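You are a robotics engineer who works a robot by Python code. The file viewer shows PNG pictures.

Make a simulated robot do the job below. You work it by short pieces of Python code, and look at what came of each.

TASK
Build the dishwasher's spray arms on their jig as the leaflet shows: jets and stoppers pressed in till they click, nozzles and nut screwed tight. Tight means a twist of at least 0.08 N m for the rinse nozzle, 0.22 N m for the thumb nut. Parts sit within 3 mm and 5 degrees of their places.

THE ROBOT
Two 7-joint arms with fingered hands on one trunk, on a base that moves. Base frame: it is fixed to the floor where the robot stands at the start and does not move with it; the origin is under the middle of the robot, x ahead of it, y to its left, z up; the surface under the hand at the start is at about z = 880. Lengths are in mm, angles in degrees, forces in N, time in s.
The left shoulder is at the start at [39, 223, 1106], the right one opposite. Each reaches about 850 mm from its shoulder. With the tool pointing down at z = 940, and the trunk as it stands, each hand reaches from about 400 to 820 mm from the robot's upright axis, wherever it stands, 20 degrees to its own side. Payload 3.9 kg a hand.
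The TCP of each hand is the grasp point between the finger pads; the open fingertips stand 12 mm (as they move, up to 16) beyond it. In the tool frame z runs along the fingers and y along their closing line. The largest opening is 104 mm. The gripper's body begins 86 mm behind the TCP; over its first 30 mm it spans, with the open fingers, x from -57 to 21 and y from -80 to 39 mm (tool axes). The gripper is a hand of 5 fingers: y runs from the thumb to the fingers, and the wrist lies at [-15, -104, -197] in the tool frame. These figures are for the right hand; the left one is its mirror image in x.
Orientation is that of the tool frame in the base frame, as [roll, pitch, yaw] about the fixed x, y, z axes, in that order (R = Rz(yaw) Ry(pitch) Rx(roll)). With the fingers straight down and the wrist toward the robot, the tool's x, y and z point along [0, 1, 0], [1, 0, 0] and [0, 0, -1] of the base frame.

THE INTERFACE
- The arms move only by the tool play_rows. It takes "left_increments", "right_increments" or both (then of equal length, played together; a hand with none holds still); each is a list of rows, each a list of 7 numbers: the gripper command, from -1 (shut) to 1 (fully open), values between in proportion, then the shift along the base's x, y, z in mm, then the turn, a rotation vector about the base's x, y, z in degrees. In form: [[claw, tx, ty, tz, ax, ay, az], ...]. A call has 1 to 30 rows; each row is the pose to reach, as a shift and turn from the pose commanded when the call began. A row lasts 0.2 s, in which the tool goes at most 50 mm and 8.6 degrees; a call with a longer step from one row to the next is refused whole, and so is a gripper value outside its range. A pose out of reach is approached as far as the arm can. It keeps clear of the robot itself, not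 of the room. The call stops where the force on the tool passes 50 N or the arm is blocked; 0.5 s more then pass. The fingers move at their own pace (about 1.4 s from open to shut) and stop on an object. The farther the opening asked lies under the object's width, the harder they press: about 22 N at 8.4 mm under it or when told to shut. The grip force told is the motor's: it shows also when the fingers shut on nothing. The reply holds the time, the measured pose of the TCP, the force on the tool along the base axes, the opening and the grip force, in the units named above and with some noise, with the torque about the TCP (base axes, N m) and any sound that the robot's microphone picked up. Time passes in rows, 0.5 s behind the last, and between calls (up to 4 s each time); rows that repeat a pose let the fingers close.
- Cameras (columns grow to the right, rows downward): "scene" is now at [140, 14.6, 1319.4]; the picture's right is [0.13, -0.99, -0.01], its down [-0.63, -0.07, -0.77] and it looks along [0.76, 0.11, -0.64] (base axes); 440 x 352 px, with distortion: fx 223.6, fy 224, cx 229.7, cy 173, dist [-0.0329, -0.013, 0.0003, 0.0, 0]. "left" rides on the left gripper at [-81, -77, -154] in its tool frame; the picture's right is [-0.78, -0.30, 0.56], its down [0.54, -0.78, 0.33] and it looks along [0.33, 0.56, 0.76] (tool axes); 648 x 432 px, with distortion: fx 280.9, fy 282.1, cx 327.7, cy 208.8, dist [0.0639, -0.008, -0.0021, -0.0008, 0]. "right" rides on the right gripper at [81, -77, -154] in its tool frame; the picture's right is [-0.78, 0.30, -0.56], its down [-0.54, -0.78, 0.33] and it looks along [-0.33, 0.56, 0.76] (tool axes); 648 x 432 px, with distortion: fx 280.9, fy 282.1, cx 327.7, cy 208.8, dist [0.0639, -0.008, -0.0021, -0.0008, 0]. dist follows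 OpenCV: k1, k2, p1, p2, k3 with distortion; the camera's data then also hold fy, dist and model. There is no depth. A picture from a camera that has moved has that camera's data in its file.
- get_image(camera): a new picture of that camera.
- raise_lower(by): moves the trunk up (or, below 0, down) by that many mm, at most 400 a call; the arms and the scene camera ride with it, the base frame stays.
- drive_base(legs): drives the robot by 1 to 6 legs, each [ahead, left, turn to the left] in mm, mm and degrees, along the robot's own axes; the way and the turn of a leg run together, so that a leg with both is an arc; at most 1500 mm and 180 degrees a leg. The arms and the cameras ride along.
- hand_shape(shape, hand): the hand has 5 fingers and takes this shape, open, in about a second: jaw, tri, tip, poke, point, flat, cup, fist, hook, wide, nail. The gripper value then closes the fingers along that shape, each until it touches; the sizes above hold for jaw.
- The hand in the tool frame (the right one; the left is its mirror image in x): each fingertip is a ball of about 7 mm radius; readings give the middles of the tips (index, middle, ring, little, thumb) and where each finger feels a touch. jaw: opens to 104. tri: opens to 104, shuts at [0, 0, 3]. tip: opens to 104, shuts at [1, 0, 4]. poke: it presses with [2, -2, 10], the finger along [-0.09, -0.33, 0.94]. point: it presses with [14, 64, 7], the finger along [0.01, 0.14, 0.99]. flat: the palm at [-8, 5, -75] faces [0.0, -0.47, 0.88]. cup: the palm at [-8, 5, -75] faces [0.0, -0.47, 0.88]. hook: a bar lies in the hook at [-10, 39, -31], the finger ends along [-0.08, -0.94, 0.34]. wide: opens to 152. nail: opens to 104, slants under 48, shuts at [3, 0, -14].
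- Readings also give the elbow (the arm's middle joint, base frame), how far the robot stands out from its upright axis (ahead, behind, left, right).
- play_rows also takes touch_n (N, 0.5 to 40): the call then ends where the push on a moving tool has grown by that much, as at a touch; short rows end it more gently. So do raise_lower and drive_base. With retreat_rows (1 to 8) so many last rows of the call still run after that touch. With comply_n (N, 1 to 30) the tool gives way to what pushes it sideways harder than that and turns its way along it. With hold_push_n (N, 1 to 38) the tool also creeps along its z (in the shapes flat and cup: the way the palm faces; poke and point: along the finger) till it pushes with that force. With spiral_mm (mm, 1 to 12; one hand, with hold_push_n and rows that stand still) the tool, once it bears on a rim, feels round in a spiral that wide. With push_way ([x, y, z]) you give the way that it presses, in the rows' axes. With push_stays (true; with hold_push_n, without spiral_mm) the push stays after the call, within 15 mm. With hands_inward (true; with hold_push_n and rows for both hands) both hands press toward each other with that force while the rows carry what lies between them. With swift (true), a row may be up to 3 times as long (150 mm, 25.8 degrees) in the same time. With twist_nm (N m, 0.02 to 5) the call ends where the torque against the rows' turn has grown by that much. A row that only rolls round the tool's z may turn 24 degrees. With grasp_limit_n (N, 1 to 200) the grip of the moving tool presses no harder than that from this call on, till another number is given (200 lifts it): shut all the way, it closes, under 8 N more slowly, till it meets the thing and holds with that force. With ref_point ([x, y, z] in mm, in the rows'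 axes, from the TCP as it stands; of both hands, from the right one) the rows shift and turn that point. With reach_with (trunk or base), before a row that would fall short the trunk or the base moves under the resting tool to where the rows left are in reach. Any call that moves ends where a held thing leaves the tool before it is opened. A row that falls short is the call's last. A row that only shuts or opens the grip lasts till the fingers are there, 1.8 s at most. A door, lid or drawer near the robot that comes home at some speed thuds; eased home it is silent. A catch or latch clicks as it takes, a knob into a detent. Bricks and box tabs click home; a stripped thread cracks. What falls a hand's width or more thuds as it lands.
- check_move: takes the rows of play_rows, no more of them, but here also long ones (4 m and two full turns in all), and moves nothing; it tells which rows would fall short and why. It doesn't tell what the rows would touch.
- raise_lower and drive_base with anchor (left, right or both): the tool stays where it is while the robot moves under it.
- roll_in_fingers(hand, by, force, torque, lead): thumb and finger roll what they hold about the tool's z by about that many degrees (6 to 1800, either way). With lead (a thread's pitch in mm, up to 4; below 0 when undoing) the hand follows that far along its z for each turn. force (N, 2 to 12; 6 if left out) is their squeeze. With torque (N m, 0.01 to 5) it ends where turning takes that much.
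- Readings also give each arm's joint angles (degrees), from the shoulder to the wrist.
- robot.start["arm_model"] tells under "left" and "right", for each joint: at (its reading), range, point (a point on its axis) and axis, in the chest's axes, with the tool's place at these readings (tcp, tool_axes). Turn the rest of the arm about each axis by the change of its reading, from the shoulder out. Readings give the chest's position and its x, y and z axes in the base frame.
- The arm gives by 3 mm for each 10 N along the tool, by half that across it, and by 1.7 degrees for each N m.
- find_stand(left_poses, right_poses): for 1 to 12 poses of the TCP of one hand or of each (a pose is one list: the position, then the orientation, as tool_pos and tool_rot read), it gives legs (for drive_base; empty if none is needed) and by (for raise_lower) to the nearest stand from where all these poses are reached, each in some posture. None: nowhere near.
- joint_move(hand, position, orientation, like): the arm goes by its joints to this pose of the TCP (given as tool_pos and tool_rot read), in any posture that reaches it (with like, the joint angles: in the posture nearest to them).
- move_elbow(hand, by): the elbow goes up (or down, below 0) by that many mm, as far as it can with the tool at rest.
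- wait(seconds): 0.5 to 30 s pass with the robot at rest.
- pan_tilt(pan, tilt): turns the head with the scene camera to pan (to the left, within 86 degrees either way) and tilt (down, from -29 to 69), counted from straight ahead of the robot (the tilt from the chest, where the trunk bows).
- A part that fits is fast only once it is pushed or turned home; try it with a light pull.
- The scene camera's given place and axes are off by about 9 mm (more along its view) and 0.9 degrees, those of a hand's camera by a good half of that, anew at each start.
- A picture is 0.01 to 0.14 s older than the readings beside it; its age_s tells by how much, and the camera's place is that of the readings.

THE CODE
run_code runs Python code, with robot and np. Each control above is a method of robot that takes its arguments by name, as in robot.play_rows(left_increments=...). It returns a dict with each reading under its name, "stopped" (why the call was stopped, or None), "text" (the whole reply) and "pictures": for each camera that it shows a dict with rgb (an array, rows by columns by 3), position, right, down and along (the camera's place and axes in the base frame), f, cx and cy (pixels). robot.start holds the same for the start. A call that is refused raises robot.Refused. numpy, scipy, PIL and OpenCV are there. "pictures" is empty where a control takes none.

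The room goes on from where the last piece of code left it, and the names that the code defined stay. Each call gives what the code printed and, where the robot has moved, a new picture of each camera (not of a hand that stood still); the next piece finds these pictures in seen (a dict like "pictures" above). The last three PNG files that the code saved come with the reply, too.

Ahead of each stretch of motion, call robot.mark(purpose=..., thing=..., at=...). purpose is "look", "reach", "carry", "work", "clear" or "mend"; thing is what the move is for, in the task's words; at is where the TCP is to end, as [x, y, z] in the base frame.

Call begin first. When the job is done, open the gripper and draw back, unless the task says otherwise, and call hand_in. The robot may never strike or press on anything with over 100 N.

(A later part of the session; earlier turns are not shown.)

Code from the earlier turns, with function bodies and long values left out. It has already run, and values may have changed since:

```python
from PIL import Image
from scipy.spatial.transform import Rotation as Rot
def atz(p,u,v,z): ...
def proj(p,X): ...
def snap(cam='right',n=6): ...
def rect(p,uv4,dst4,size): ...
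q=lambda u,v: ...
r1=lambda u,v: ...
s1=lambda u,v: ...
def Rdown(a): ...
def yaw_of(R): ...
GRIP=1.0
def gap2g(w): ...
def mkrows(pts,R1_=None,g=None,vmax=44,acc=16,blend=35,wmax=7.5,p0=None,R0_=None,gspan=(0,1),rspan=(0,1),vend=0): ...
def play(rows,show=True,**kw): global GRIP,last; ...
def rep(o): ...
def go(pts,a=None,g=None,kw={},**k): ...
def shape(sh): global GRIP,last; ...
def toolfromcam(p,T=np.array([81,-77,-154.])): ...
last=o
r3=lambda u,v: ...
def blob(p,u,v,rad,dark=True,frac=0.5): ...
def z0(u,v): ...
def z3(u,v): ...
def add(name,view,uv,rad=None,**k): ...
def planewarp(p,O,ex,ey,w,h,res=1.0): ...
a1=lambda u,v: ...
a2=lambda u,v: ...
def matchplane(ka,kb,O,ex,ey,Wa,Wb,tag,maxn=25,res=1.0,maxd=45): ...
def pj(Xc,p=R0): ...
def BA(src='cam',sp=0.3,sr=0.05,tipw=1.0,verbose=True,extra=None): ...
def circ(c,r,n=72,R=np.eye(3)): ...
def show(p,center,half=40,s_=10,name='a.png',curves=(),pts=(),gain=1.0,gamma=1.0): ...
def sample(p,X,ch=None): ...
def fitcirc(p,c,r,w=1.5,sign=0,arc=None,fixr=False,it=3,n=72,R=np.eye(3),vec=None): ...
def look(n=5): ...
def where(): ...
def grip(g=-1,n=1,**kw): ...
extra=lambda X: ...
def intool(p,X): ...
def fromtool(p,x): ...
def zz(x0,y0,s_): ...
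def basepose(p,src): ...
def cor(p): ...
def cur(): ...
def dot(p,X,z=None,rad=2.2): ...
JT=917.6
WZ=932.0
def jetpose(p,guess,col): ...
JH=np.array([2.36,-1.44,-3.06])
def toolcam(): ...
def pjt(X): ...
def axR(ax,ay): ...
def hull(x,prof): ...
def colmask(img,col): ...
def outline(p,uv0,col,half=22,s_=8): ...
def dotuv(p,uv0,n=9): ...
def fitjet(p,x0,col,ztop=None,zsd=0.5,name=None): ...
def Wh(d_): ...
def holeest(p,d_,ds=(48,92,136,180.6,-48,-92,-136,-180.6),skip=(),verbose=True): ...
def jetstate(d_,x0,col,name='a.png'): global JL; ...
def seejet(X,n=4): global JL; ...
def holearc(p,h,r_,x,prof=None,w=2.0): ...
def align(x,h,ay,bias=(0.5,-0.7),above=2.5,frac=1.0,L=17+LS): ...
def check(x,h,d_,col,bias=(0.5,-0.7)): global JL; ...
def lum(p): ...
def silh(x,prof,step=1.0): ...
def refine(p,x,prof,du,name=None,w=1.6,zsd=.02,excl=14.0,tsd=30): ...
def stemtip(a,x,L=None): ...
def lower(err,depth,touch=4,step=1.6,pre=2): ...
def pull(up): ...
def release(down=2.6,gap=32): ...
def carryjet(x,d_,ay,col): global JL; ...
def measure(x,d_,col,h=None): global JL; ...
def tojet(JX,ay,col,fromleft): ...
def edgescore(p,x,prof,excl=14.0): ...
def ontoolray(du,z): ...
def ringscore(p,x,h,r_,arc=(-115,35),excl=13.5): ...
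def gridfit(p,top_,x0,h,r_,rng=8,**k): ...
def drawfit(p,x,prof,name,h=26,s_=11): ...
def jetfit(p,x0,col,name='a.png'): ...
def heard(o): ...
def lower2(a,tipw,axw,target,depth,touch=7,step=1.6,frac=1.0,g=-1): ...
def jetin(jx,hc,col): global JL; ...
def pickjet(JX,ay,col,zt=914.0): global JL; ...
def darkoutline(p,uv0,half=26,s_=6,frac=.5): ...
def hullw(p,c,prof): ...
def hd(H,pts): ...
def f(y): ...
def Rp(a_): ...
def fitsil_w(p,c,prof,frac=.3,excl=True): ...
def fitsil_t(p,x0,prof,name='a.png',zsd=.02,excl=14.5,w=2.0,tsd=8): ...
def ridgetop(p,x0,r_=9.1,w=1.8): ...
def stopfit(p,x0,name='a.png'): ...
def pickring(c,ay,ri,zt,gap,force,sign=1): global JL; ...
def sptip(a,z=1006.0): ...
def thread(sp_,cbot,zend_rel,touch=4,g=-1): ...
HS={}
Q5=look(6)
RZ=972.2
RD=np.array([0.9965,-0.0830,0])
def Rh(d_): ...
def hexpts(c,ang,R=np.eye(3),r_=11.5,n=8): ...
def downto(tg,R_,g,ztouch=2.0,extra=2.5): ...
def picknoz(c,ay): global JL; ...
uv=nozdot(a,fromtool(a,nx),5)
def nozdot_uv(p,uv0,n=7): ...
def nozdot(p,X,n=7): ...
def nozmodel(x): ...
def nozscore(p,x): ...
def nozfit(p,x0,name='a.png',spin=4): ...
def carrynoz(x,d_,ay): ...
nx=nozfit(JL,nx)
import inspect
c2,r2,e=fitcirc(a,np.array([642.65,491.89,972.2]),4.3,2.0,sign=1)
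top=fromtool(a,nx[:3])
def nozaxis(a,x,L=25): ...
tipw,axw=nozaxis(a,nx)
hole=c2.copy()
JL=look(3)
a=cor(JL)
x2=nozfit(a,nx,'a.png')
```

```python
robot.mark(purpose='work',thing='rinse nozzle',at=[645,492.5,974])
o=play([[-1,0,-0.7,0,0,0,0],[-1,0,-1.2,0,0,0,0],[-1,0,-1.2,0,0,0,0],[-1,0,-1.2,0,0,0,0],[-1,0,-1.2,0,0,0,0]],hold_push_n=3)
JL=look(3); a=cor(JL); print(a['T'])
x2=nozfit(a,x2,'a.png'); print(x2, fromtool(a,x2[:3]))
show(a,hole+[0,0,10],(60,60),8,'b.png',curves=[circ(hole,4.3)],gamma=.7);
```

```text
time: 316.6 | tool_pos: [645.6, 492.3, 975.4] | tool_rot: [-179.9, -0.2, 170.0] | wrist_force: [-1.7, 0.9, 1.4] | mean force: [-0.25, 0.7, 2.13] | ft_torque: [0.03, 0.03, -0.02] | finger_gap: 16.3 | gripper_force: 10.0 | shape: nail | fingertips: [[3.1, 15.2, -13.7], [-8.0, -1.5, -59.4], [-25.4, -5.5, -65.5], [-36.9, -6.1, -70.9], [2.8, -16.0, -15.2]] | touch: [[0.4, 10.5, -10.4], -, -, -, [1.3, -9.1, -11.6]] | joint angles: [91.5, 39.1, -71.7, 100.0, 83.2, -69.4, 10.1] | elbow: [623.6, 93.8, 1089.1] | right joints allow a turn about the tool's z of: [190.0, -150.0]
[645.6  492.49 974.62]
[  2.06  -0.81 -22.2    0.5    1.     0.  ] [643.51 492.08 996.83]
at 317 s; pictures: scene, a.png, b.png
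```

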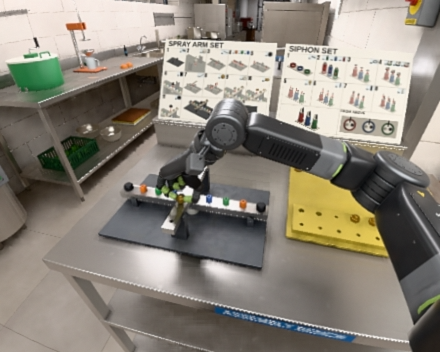

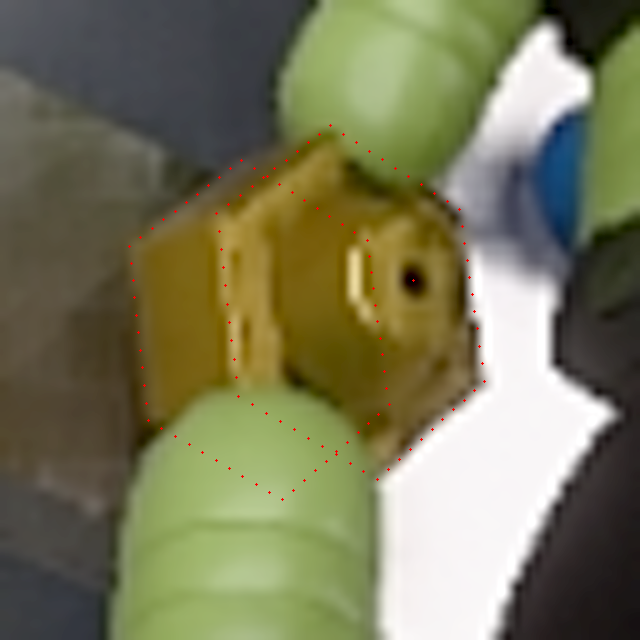

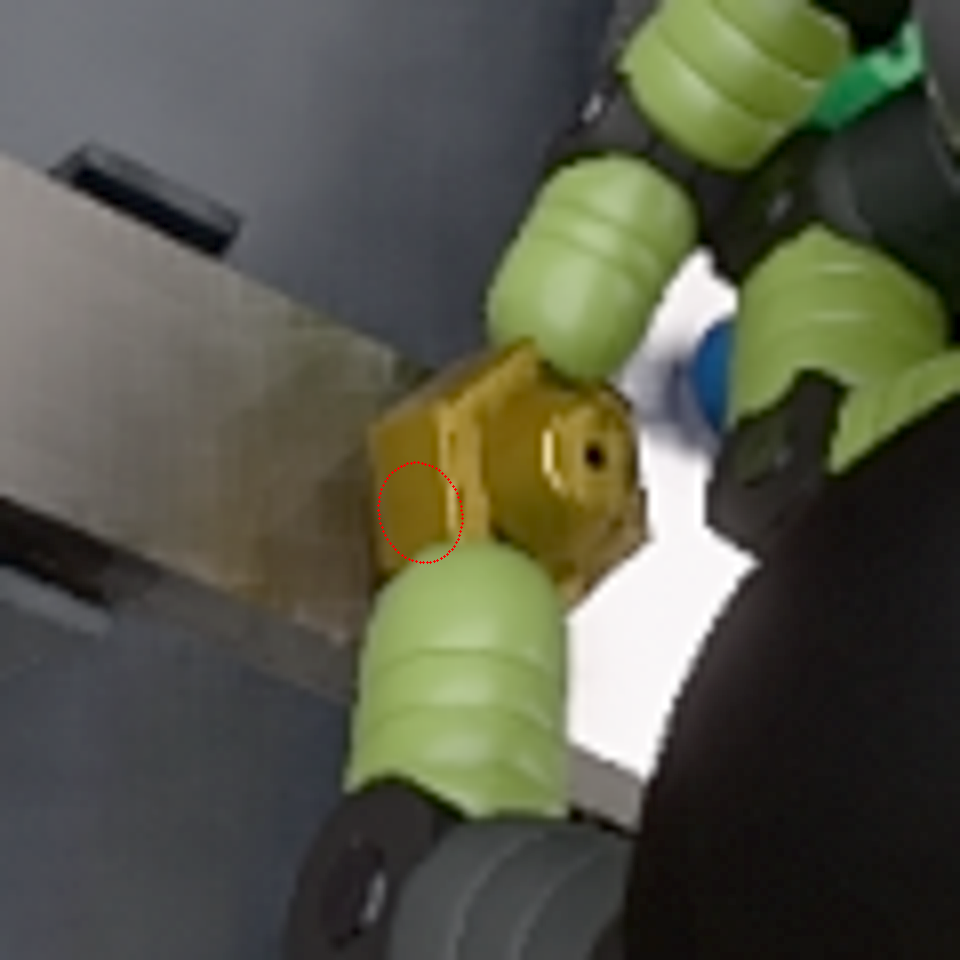

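```python
JL=look(5); a=cor(JL); print(a['T'])
co,ro,e=fitcirc(a,np.r_[Rh(-120)[:2],RZ],4.3,2.5,sign=1); print(co,ro,e, 'inner expected',co+58*np.r_[RD[:2],0])
x2=nozfit(a,x2,'a.png'); print(x2, fromtool(a,x2[:3]), nozaxis(a,x2))
print(Rh(-120),Rh(-62))
p=snap('scene',4)
show(p,hole+[0,0,10],(30,24),16,'b.png',gamma=.7);
```

```text
[645.6  492.49 974.62]
[584.69 496.33 972.2 ] 4.32 0.072 inner expected [642.48 491.51 972.2 ]
[  2.06  -0.78 -22.2    0.5    1.     0.  ] [643.52 492.11 996.83] (array([642.96, 491.94, 971.84]), array([-0.02, -0.01, -1.  ]))
[584.22 496.66 972.2 ] [642.02 491.85 972.2 ]
at 317 s; pictures: a.png, b.png
```

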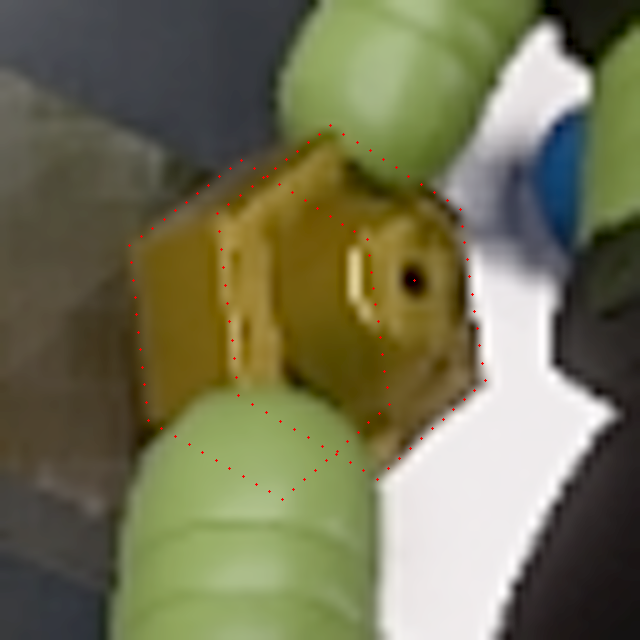

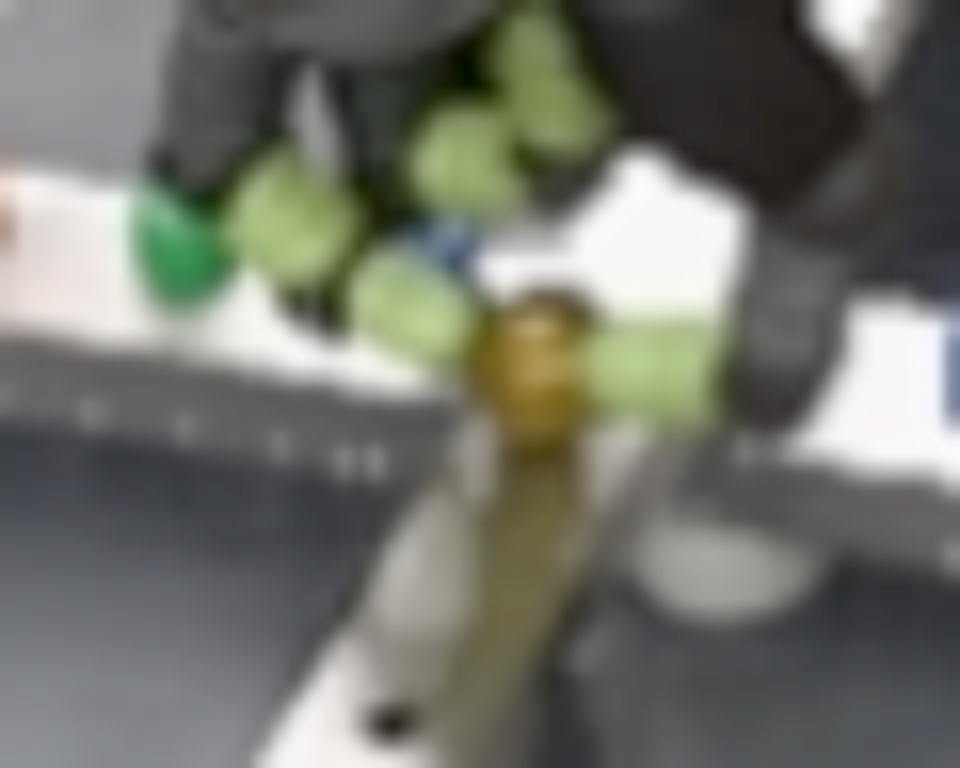

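```python
o=play([[-1,0,0,0,0,0,0]]*3,hold_push_n=4,spiral_mm=2)
JL=look(3); a=cor(JL); print(a['T'])
co,ro,e=fitcirc(a,np.r_[Rh(-120)[:2],RZ],4.3,2.5,sign=1); print(co,ro,e, 'inner expected',co+58*np.r_[RD[:2],0])
x2=nozfit(a,x2,'a.png'); print(x2, fromtool(a,x2[:3]), nozaxis(a,x2))
show(a,hole+[0,0,10],(60,60),8,'b.png',curves=[circ(hole,4.3)],gamma=.7);
```

```text
time: 333.4 | tool_pos: [645.2, 492.3, 973.7] | tool_rot: [179.3, 0.2, 170.1] | wrist_force: [-1.1, -0.7, -1.6] | mean force: [-0.24, -0.03, 1.84] | ft_torque: [0.0, 0.0, 0.04] | finger_gap: 15.8 | gripper_force: 10.2 | shape: nail | fingertips: [[3.1, 15.2, -13.7], [-8.0, -1.5, -59.4], [-25.4, -5.5, -65.5], [-36.9, -6.1, -70.9], [2.1, -16.1, -15.1]] | touch: [[-0.3, 10.2, -11.5], -, -, -, [1.6, -9.9, -12.5]] | joint angles: [90.0, 39.1, -70.1, 100.9, 81.8, -69.6, 10.3] | elbow: [620.6, 95.8, 1084.0] | right joints allow a turn about the tool's z of: [190.0, -150.0] | the right tool went since the first touch: [-0.9, 0.7, -1.1]
[644.06 491.89 973.35]
[584.75 497.41 972.2 ] 4.36 0.074 inner expected [642.55 492.59 972.2 ]
[  2.25  -0.94 -22.2    0.     1.     2.  ] [641.59 491.08 995.53] (array([641.45, 491.21, 970.53]), array([-0.01,  0.01, -1.  ]))
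at 333 s; pictures: scene, a.png, b.png
```

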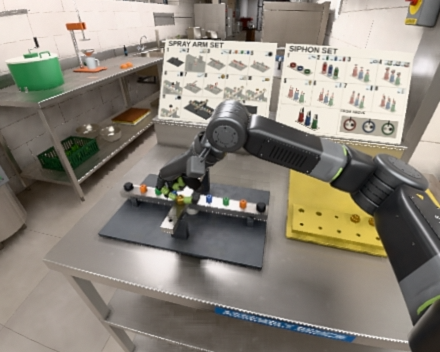

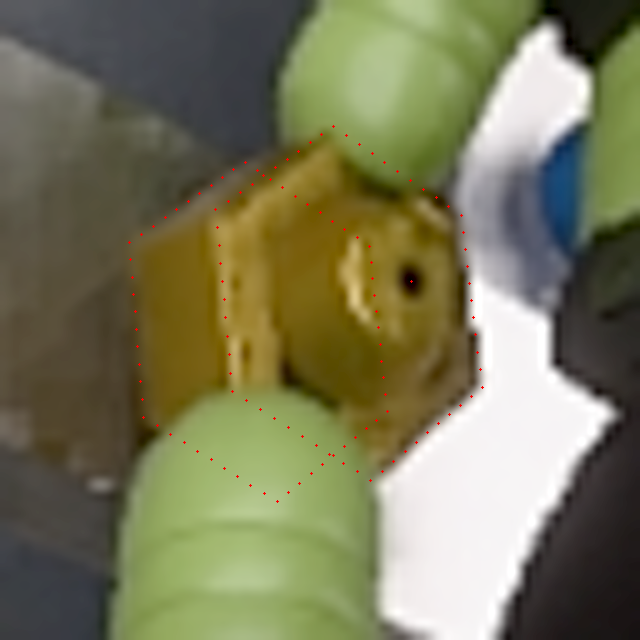

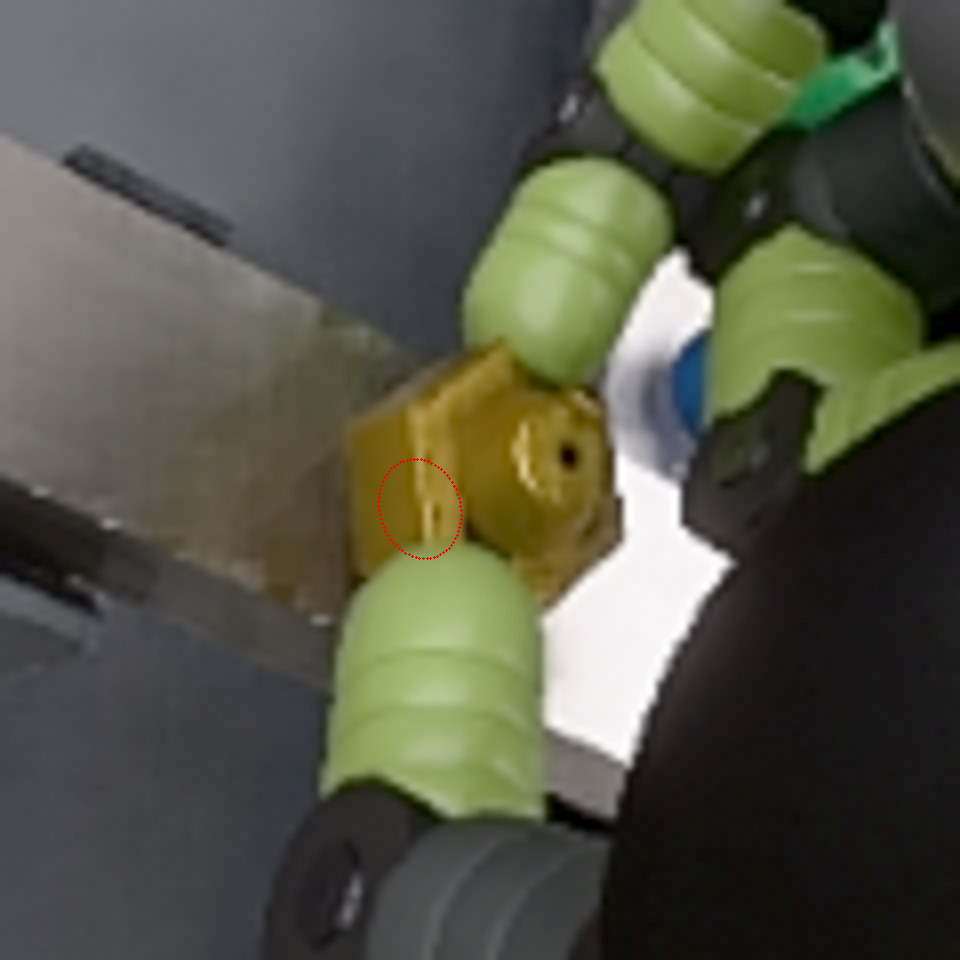

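```python
def state(name='a.png',dh=-120):
    global JL,a,x2
    JL=look(3); a=cor(JL); print('T',a['T'])
    co,ro,e=fitcirc(a,np.r_[Rh(dh)[:2],RZ],4.3,2.5,sign=1); print('ref hole',co,ro,e)
    x2=nozfit(a,x2,name); print(x2, fromtool(a,x2[:3]), nozaxis(a,x2))
    return co
o=play([[-1,1.0,0,0,0,0,0]]+[[-1,2.0,0,0,0,0,0]]*4,hold_push_n=3)
co=state()
show(a,hole+[0,0,10],(60,60),8,'b.png',curves=[circ(hole,4.3)],gamma=.7);
```

```text
time: 334.5 | tool_pos: [645.5, 492.5, 971.7] | tool_rot: [179.1, 0.3, 170.1] | wrist_force: [-4.6, -0.4, 3.3] | mean force: [-3.53, -0.19, 2.69] | ft_torque: [-0.04, -0.04, -0.01] | finger_gap: 16.2 | gripper_force: 10.3 | shape: nail | fingertips: [[3.1, 15.2, -13.7], [-8.0, -1.5, -59.4], [-25.4, -5.5, -65.5], [-36.9, -6.1, -70.9], [2.8, -15.9, -14.9]] | touch: [[0.2, 9.4, -10.8], -, -, -, [1.0, -10.5, -11.2]] | joint angles: [89.7, 39.1, -70.1, 100.8, 81.5, -69.2, 10.0] | elbow: [619.5, 94.9, 1083.4] | right joints allow a turn about the tool's z of: [190.0, -150.0]
T [644.54 492.59 971.58]
ref hole [584.58 497.63 972.2 ] 4.29 0.065
[  2.39  -0.67 -22.2   -0.5    0.     2.  ] [641.89 492.01 993.75] (array([641.98, 491.73, 968.75]), array([ 0.  , -0.01, -1.  ]))
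at 335 s; pictures: scene, a.png, b.png
```

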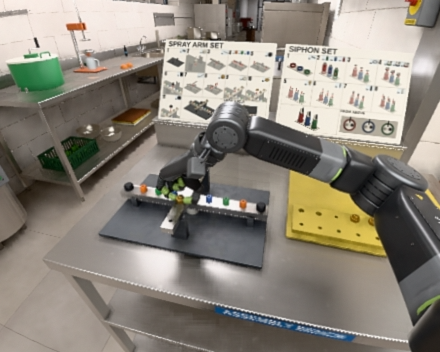

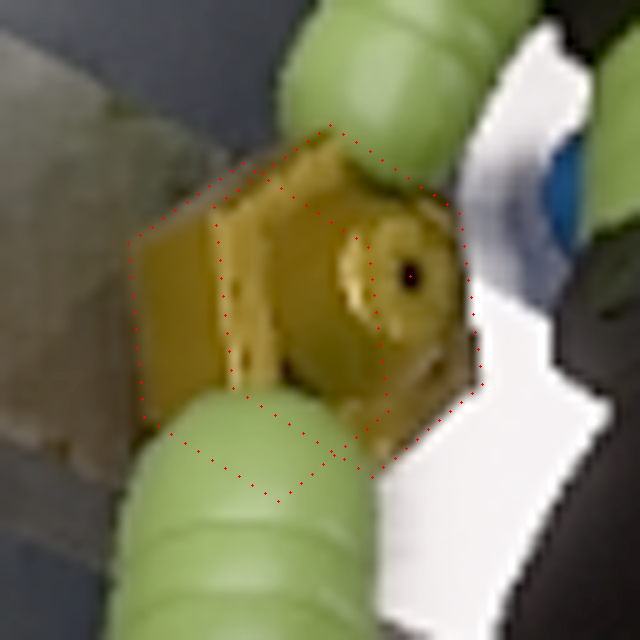

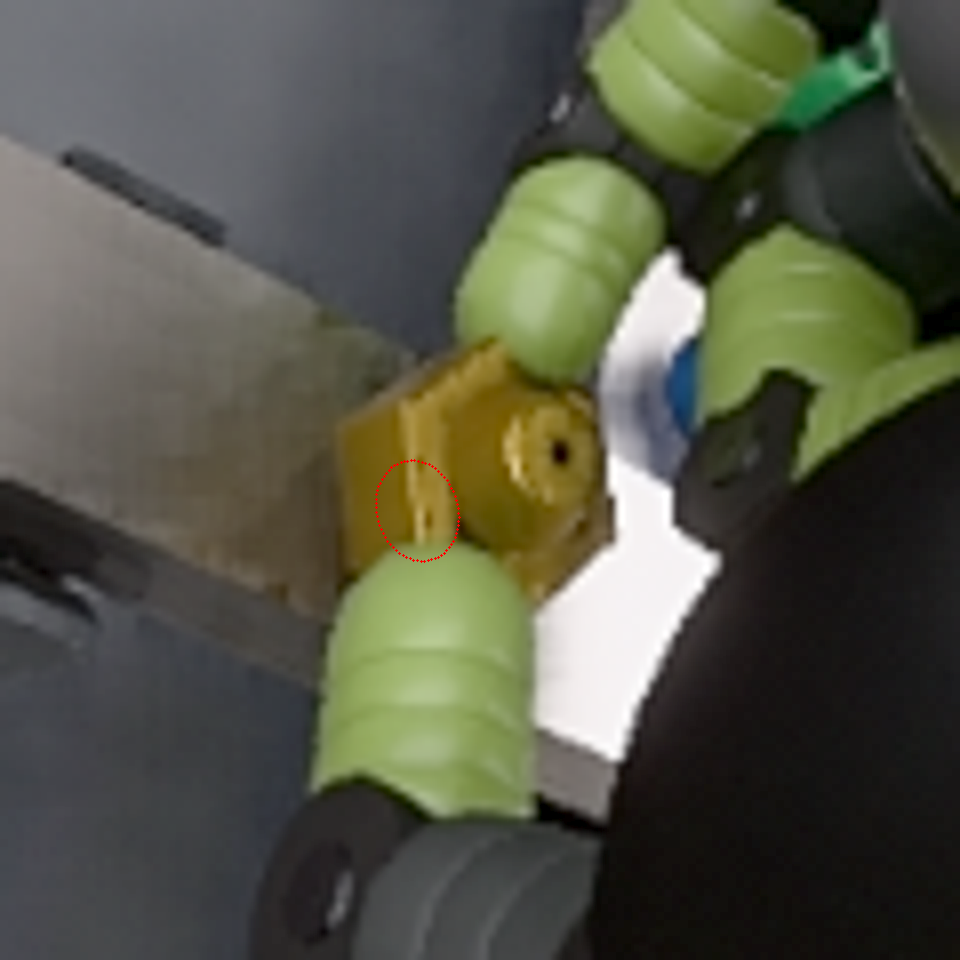

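```python
o=play([[-1,-0.8,0,0,0,0,0]]+[[-1,-1.3,0,0,0,0,0]]*4,hold_push_n=3)
co=state()
```

```text
time: 335.7 | tool_pos: [645.6, 492.4, 971.7] | tool_rot: [179.1, 0.3, 170.0] | wrist_force: [-0.7, 1.3, 2.9] | mean force: [-1.11, 1.44, 2.23] | ft_torque: [0.04, 0.0, -0.05] | finger_gap: 16.3 | gripper_force: 10.1 | shape: nail | fingertips: [[3.2, 14.8, -13.1], [-8.0, -1.5, -59.4], [-25.4, -5.5, -65.5], [-36.9, -6.1, -70.9], [1.8, -16.2, -15.2]] | touch: [[0.8, 9.9, -10.8], -, -, -, [1.1, -9.6, -12.9]] | joint angles: [89.7, 39.2, -70.1, 101.0, 81.4, -69.3, 10.3] | elbow: [624.7, 93.4, 1084.8] | right joints allow a turn about the tool's z of: [190.0, -150.0]
T [644.69 492.44 971.58]
ref hole [584.44 497.49 972.2 ] 4.29 0.067
[  2.6   -0.66 -22.2   -0.5    0.5   -2.  ] [641.83 491.93 993.75] (array([641.96, 491.86, 968.75]), array([ 0.01, -0.  , -1.  ]))
at 336 s; pictures: scene, a.png
```

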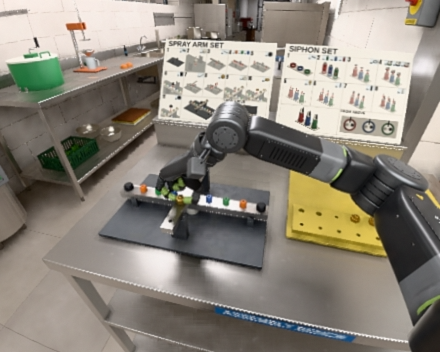

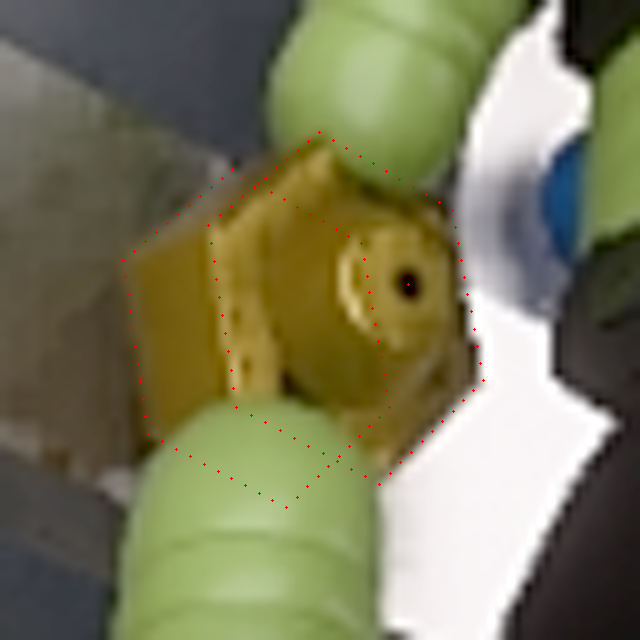

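```python
def roll(by,**kw):
    global last,GRIP
    o=robot.roll_in_fingers(hand='right',by=by,**kw); last=o; rep(o); GRIP=gap2g(o['right_finger_gap']); return o
robot.mark(purpose='work',thing='rinse nozzle',at=[645,492,970])
o=roll(360,force=6,torque=0.11,lead=1.25)
JL=look(3); a=cor(JL); print('T',a['T'])
co,ro,e=fitcirc(a,np.r_[Rh(-120)[:2],RZ],4.3,2.5,sign=1); print('ref hole',co,ro,e)
uv=nozdot(a,np.array([641.9,491.9,992.5]),9); print(uv, [atz(a,uv,z) for z in (993.7,992.5,991)])
show(a,hole+[0,0,10],(60,60),8,'b.png',pts=[np.array([641.9,491.9,z]) for z in (993.75,989.75)],gamma=.7);
```

```text
time: 358.2 | tool_pos: [644.8, 492.1, 969.4] | tool_rot: [179.3, 0.0, 170.1] | wrist_force: [-0.6, -0.3, 1.0] | ft_torque: [-0.01, 0.01, 0.02] | finger_gap: 24.1 | gripper_force: 0.0 | shape: nail | fingertips: [[6.4, 20.8, -13.9], [-9.4, -2.6, -51.2], [-25.3, -5.9, -59.1], [-35.4, -7.2, -66.1], [0.0, -17.6, -14.9]] | joint angles: [89.4, 39.2, -70.2, 100.9, 81.4, -69.2, 10.1] | elbow: [619.5, 92.5, 1079.6] | fingers rolled: 360.0 | strokes: 11
T [644.27 492.34 968.69]
ref hole [581.95 498.33 972.2 ] 4.3 0.021
Traceback (most recent call last):
  File "code121", line 8, in <module>
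    uv=nozdot(a,np.array([641.9,491.9,992.5]),9); print(uv, [atz(a,uv,z) for z in (993.7,992.5,991)])
                                                             ~~~^^^^^^^^
TypeError: atz() missing 1 required positional argument: 'z'
at 358 s; pictures: scene, right
```

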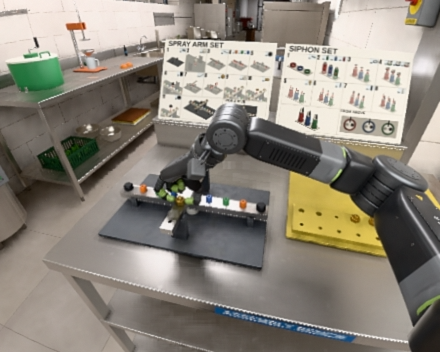

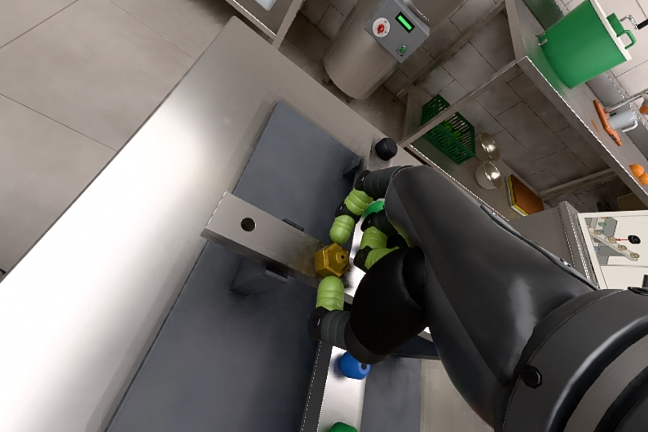

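```python
uv=nozdot(a,np.array([641.9,491.9,992.5]),9); print(uv, [atz(a,*uv,z) for z in (993.7,992.5,991)])
show(a,hole+[0,0,10],(60,60),8,'b.png',pts=[np.array([641.9,491.9,z]) for z in (993.75,989.75)],gamma=.7)
show(a,Rh(-120),(60,60),8,'a.png',curves=[circ(co,4.3),circ(np.array([584.44,497.49,972.2]),4.3)],gamma=.7);
```

```text
[342.19 256.59] [array([638.58, 491.83, 993.7 ]), array([639.38, 492.38, 992.5 ]), array([640.39, 493.07, 991.  ])]
at 358 s; pictures: b.png, a.png
```

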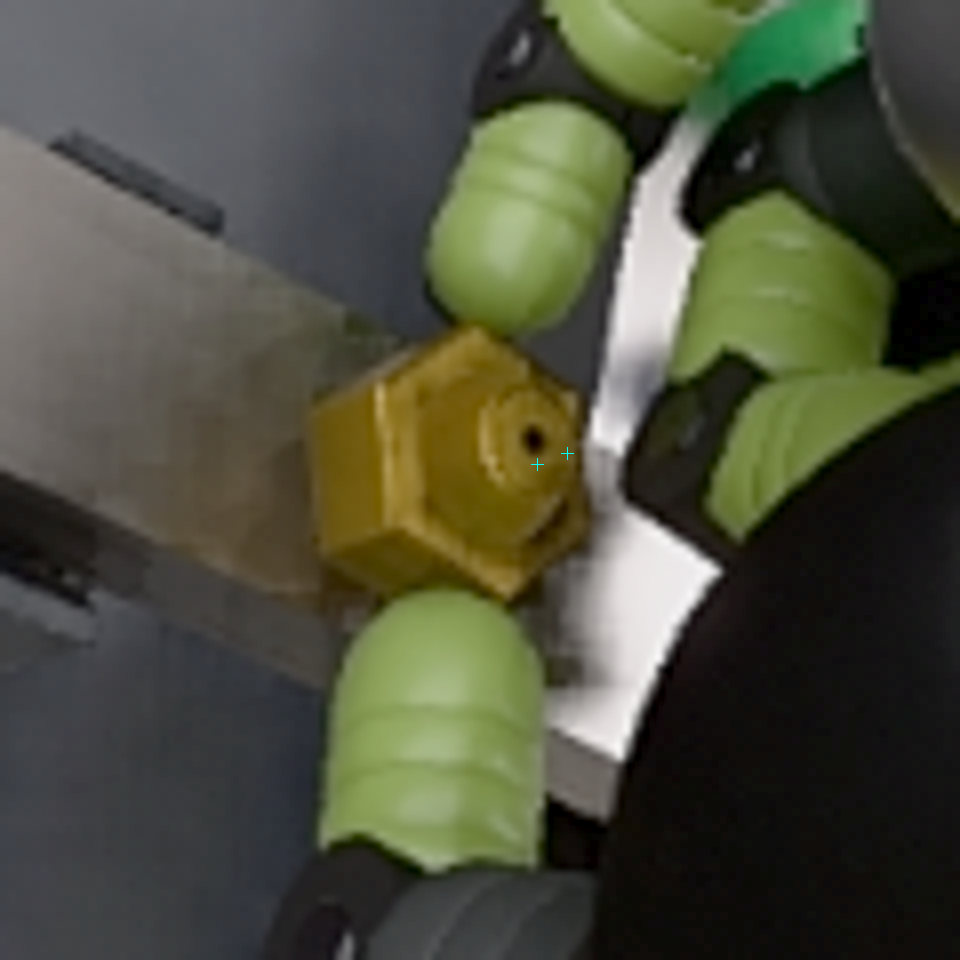

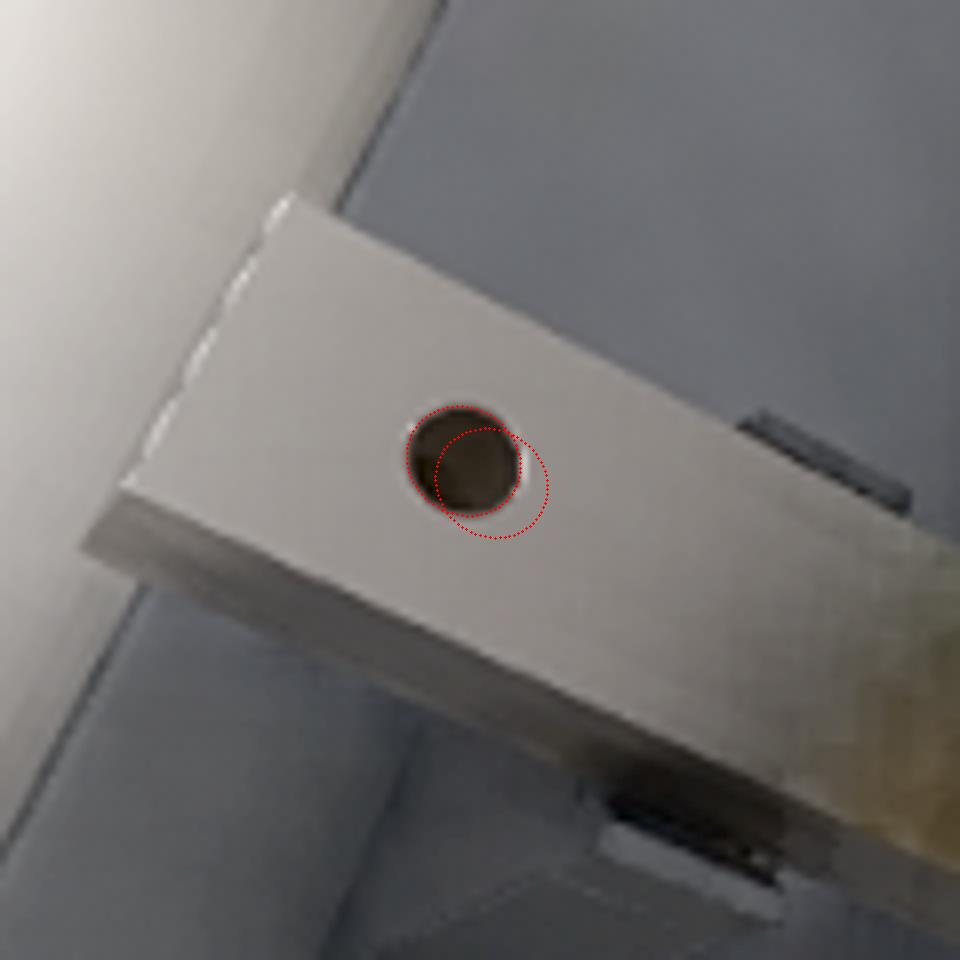

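```python
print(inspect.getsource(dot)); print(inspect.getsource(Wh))
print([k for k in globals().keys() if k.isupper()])
JL=look(4); a=cor(JL); print(a['T'], JL['tool'][0], JL['spread'])
for d in (-48,48,181,136,-92):
    print(d,Wh(d),proj(a,Wh(d)+[0,0,14]))
co,ro,e=fitcirc(a,np.r_[Rh(-120)[:2],RZ]+[-2,1,0],4.3,2.5,sign=1); print('ref hole',co,ro,e)
show(a,Wh(-48)+[0,0,10],(60,60),8,'a.png',pts=[Wh(-48)+[0,0,h] for h in (0,14,16)],gamma=.7)
show(a,Wh(181)+[0,0,10],(60,60),8,'b.png',pts=[Wh(181)+[0,0,h] for h in (0,14,16)],gamma=.7);
```

```text
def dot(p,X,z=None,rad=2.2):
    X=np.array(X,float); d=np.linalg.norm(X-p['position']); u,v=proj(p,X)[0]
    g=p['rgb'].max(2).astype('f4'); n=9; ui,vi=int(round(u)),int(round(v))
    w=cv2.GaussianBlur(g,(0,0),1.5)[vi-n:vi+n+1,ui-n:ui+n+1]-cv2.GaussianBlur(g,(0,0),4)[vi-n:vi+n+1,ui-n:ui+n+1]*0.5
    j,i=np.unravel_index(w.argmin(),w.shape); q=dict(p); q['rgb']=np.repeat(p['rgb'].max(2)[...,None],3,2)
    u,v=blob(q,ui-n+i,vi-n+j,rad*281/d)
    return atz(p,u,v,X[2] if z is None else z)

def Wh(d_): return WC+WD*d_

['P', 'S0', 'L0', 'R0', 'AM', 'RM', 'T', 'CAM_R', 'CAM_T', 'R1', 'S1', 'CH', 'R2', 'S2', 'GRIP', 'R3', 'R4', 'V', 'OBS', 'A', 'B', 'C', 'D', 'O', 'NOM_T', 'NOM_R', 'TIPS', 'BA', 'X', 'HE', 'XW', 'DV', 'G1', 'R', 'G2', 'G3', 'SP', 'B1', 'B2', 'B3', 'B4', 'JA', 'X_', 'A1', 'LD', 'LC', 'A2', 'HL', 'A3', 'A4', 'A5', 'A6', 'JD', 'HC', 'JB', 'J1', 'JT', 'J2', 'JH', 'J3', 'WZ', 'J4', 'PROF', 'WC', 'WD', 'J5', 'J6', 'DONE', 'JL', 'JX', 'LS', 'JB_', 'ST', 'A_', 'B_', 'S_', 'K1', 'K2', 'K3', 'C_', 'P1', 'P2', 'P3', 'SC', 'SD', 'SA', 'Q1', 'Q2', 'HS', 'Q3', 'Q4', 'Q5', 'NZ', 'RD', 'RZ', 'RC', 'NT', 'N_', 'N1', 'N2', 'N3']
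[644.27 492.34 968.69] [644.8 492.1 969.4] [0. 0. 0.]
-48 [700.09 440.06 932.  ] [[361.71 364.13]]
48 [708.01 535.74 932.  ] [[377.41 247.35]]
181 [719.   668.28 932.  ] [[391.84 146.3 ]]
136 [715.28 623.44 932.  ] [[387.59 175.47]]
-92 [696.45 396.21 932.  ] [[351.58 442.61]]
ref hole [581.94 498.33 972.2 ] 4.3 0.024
at 358 s; pictures: a.png, b.png
```

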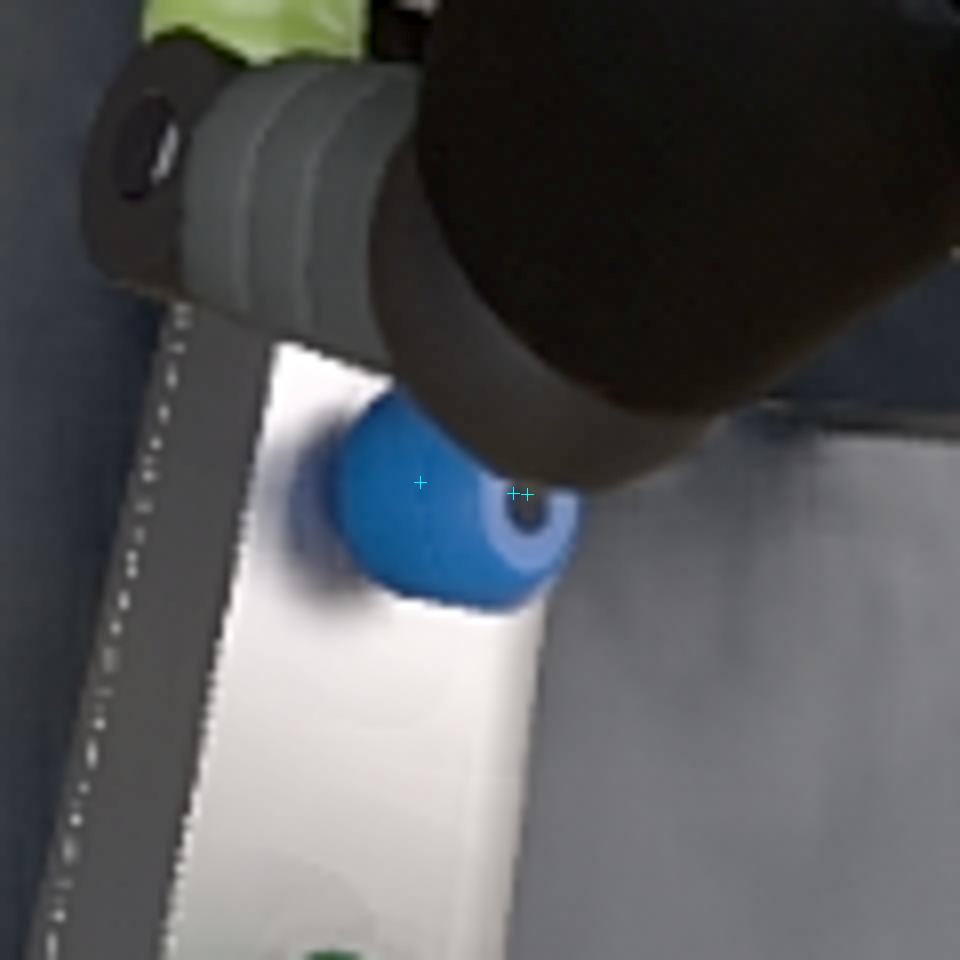

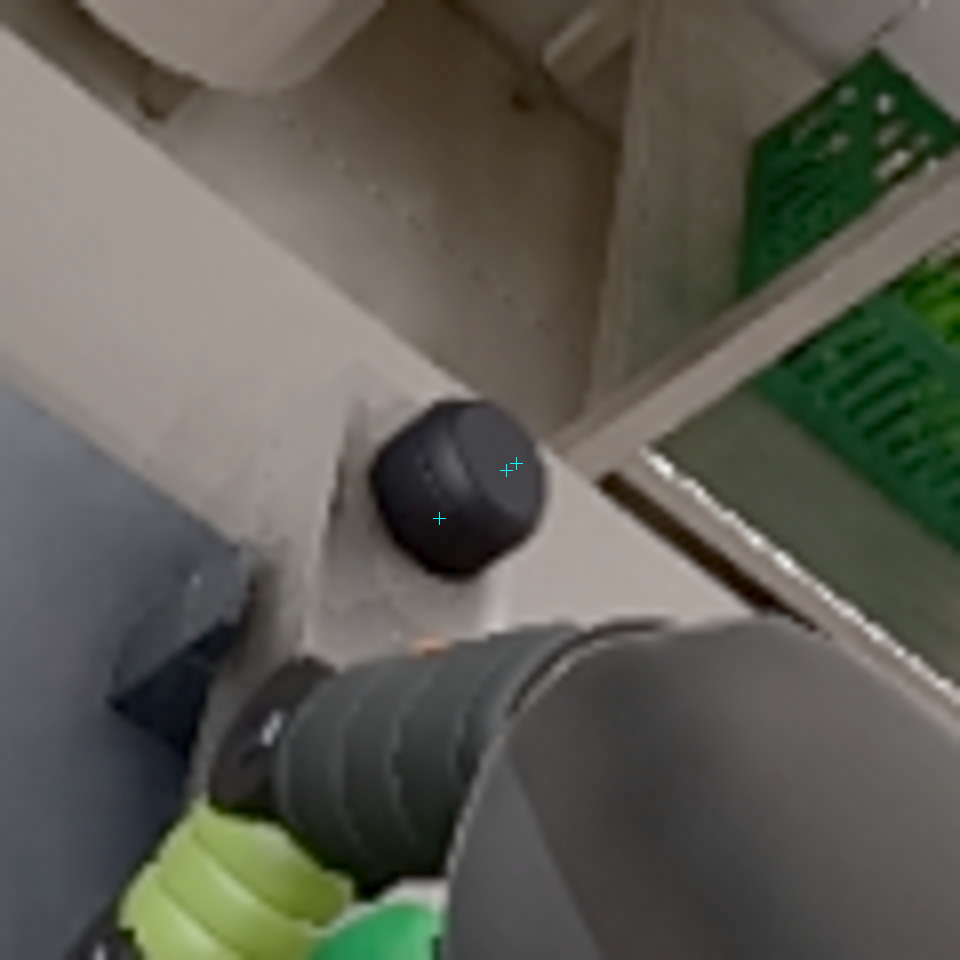

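```python
print(JT,JH if np.size(JH)<5 else None,WZ,HS if np.size(HS)<20 else None)
for nme in ['Q1','Q2','Q3','Q4','Q5','N1','N2','N3']:
    q=cor(globals()[nme]); print(nme,q['T'])
c0=atz(a,281,100,890); print(c0)
show(a,c0,(30,30),12,'a.png',pts=[c0],gamma=.8)
q=cor(Q5); print(proj(q,c0)); show(q,c0,(30,30),12,'b.png',pts=[c0],gamma=.8)
Image.fromarray(q['rgb']).resize((1296,864),Image.BICUBIC).save('c.png')
```

```text
917.6 [ 2.36 -1.44 -3.06] 932.0 {120: array([120.47,  -0.68,  -0.88]), 62: array([62.58, -0.59, -1.01]), 0: array([ 0.29, -0.25, -1.16])}
Q1 [923.81 -10.87 928.85]
Q2 [922.3  -11.03 903.31]
Q3 [ 704.72  487.31 1025.71]
Q4 [703.47 486.   971.41]
Q5 [ 705.62  464.95 1051.97]
N1 [721.75 106.88 935.4 ]
N2 [722.35 105.38 897.27]
N3 [723.49 105.44 930.62]
[592.12 696.97 890.  ]
[[169.7   91.41]]
at 358 s; pictures: a.png, b.png, c.png
```

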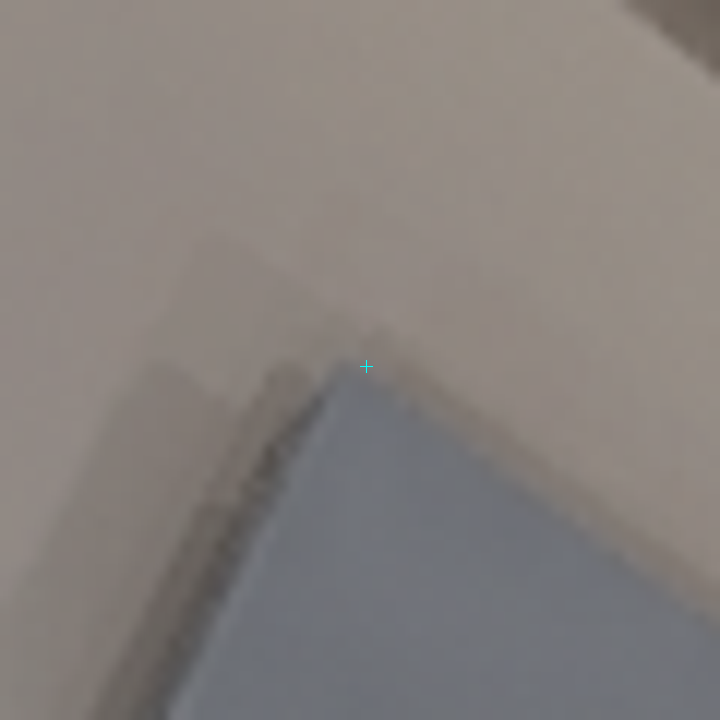

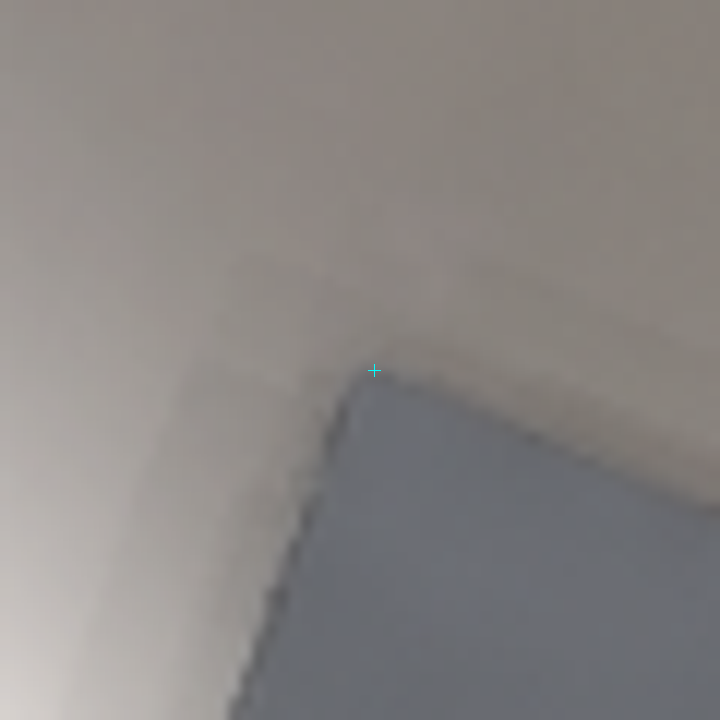

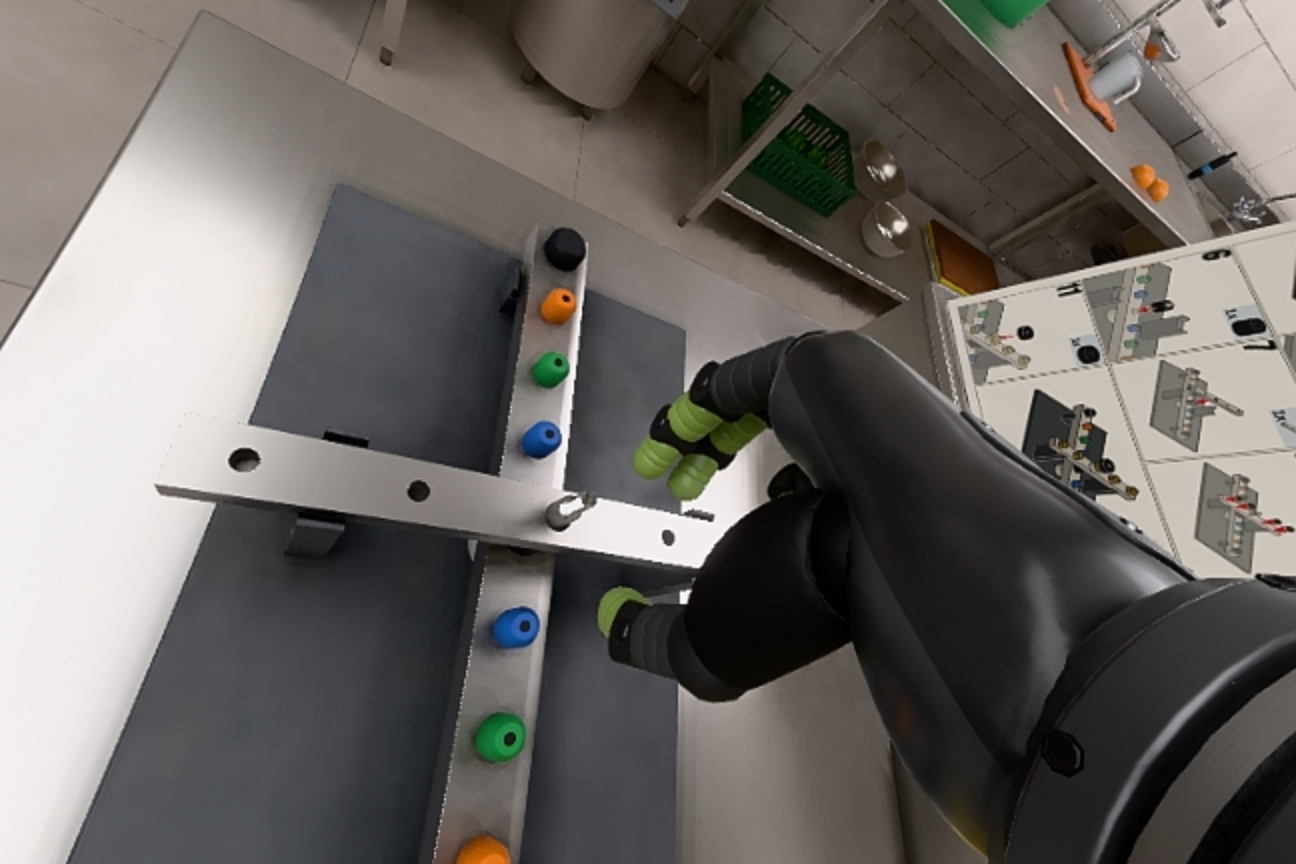

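```python
q=cor(Q5)
for d in (-120,-62,0,62):
    print(d,fitcirc(q,Rh(d),4.3 if d else 7,2.0,sign=1, arc=None if d else (100,290)))
print('blue',dot(a,Wh(-48)+[0,0,16.4]),dot(q,Wh(-48)+[0,0,16.4]),Wh(-48))
show(q,Rh(0)+[0,0,10],(30,30),16,'a.png',curves=[circ(Rh(0),7)],gamma=.8)
show(q,Rh(0)+[0,0,10],(30,30),16,'b.png',gamma=.8)
p=snap('scene',6)
show(p,Rh(-30),(40,32),12,'c.png',gamma=.7);
```

```text
-120 (array([583.69, 496.76, 972.2 ]), 4.38, 0.07)
-62 (array([641.71, 491.99, 972.2 ]), 4.34, 0.1)
0 (array([704.1 , 487.19, 972.2 ]), 7.16, 0.057)
62 (array([765.88, 481.69, 972.2 ]), 4.11, 0.101)
blue [693.09 444.49 948.4 ] [699.69 440.61 948.4 ] [700.09 440.06 932.  ]
at 358 s; pictures: a.png, b.png, c.png
```

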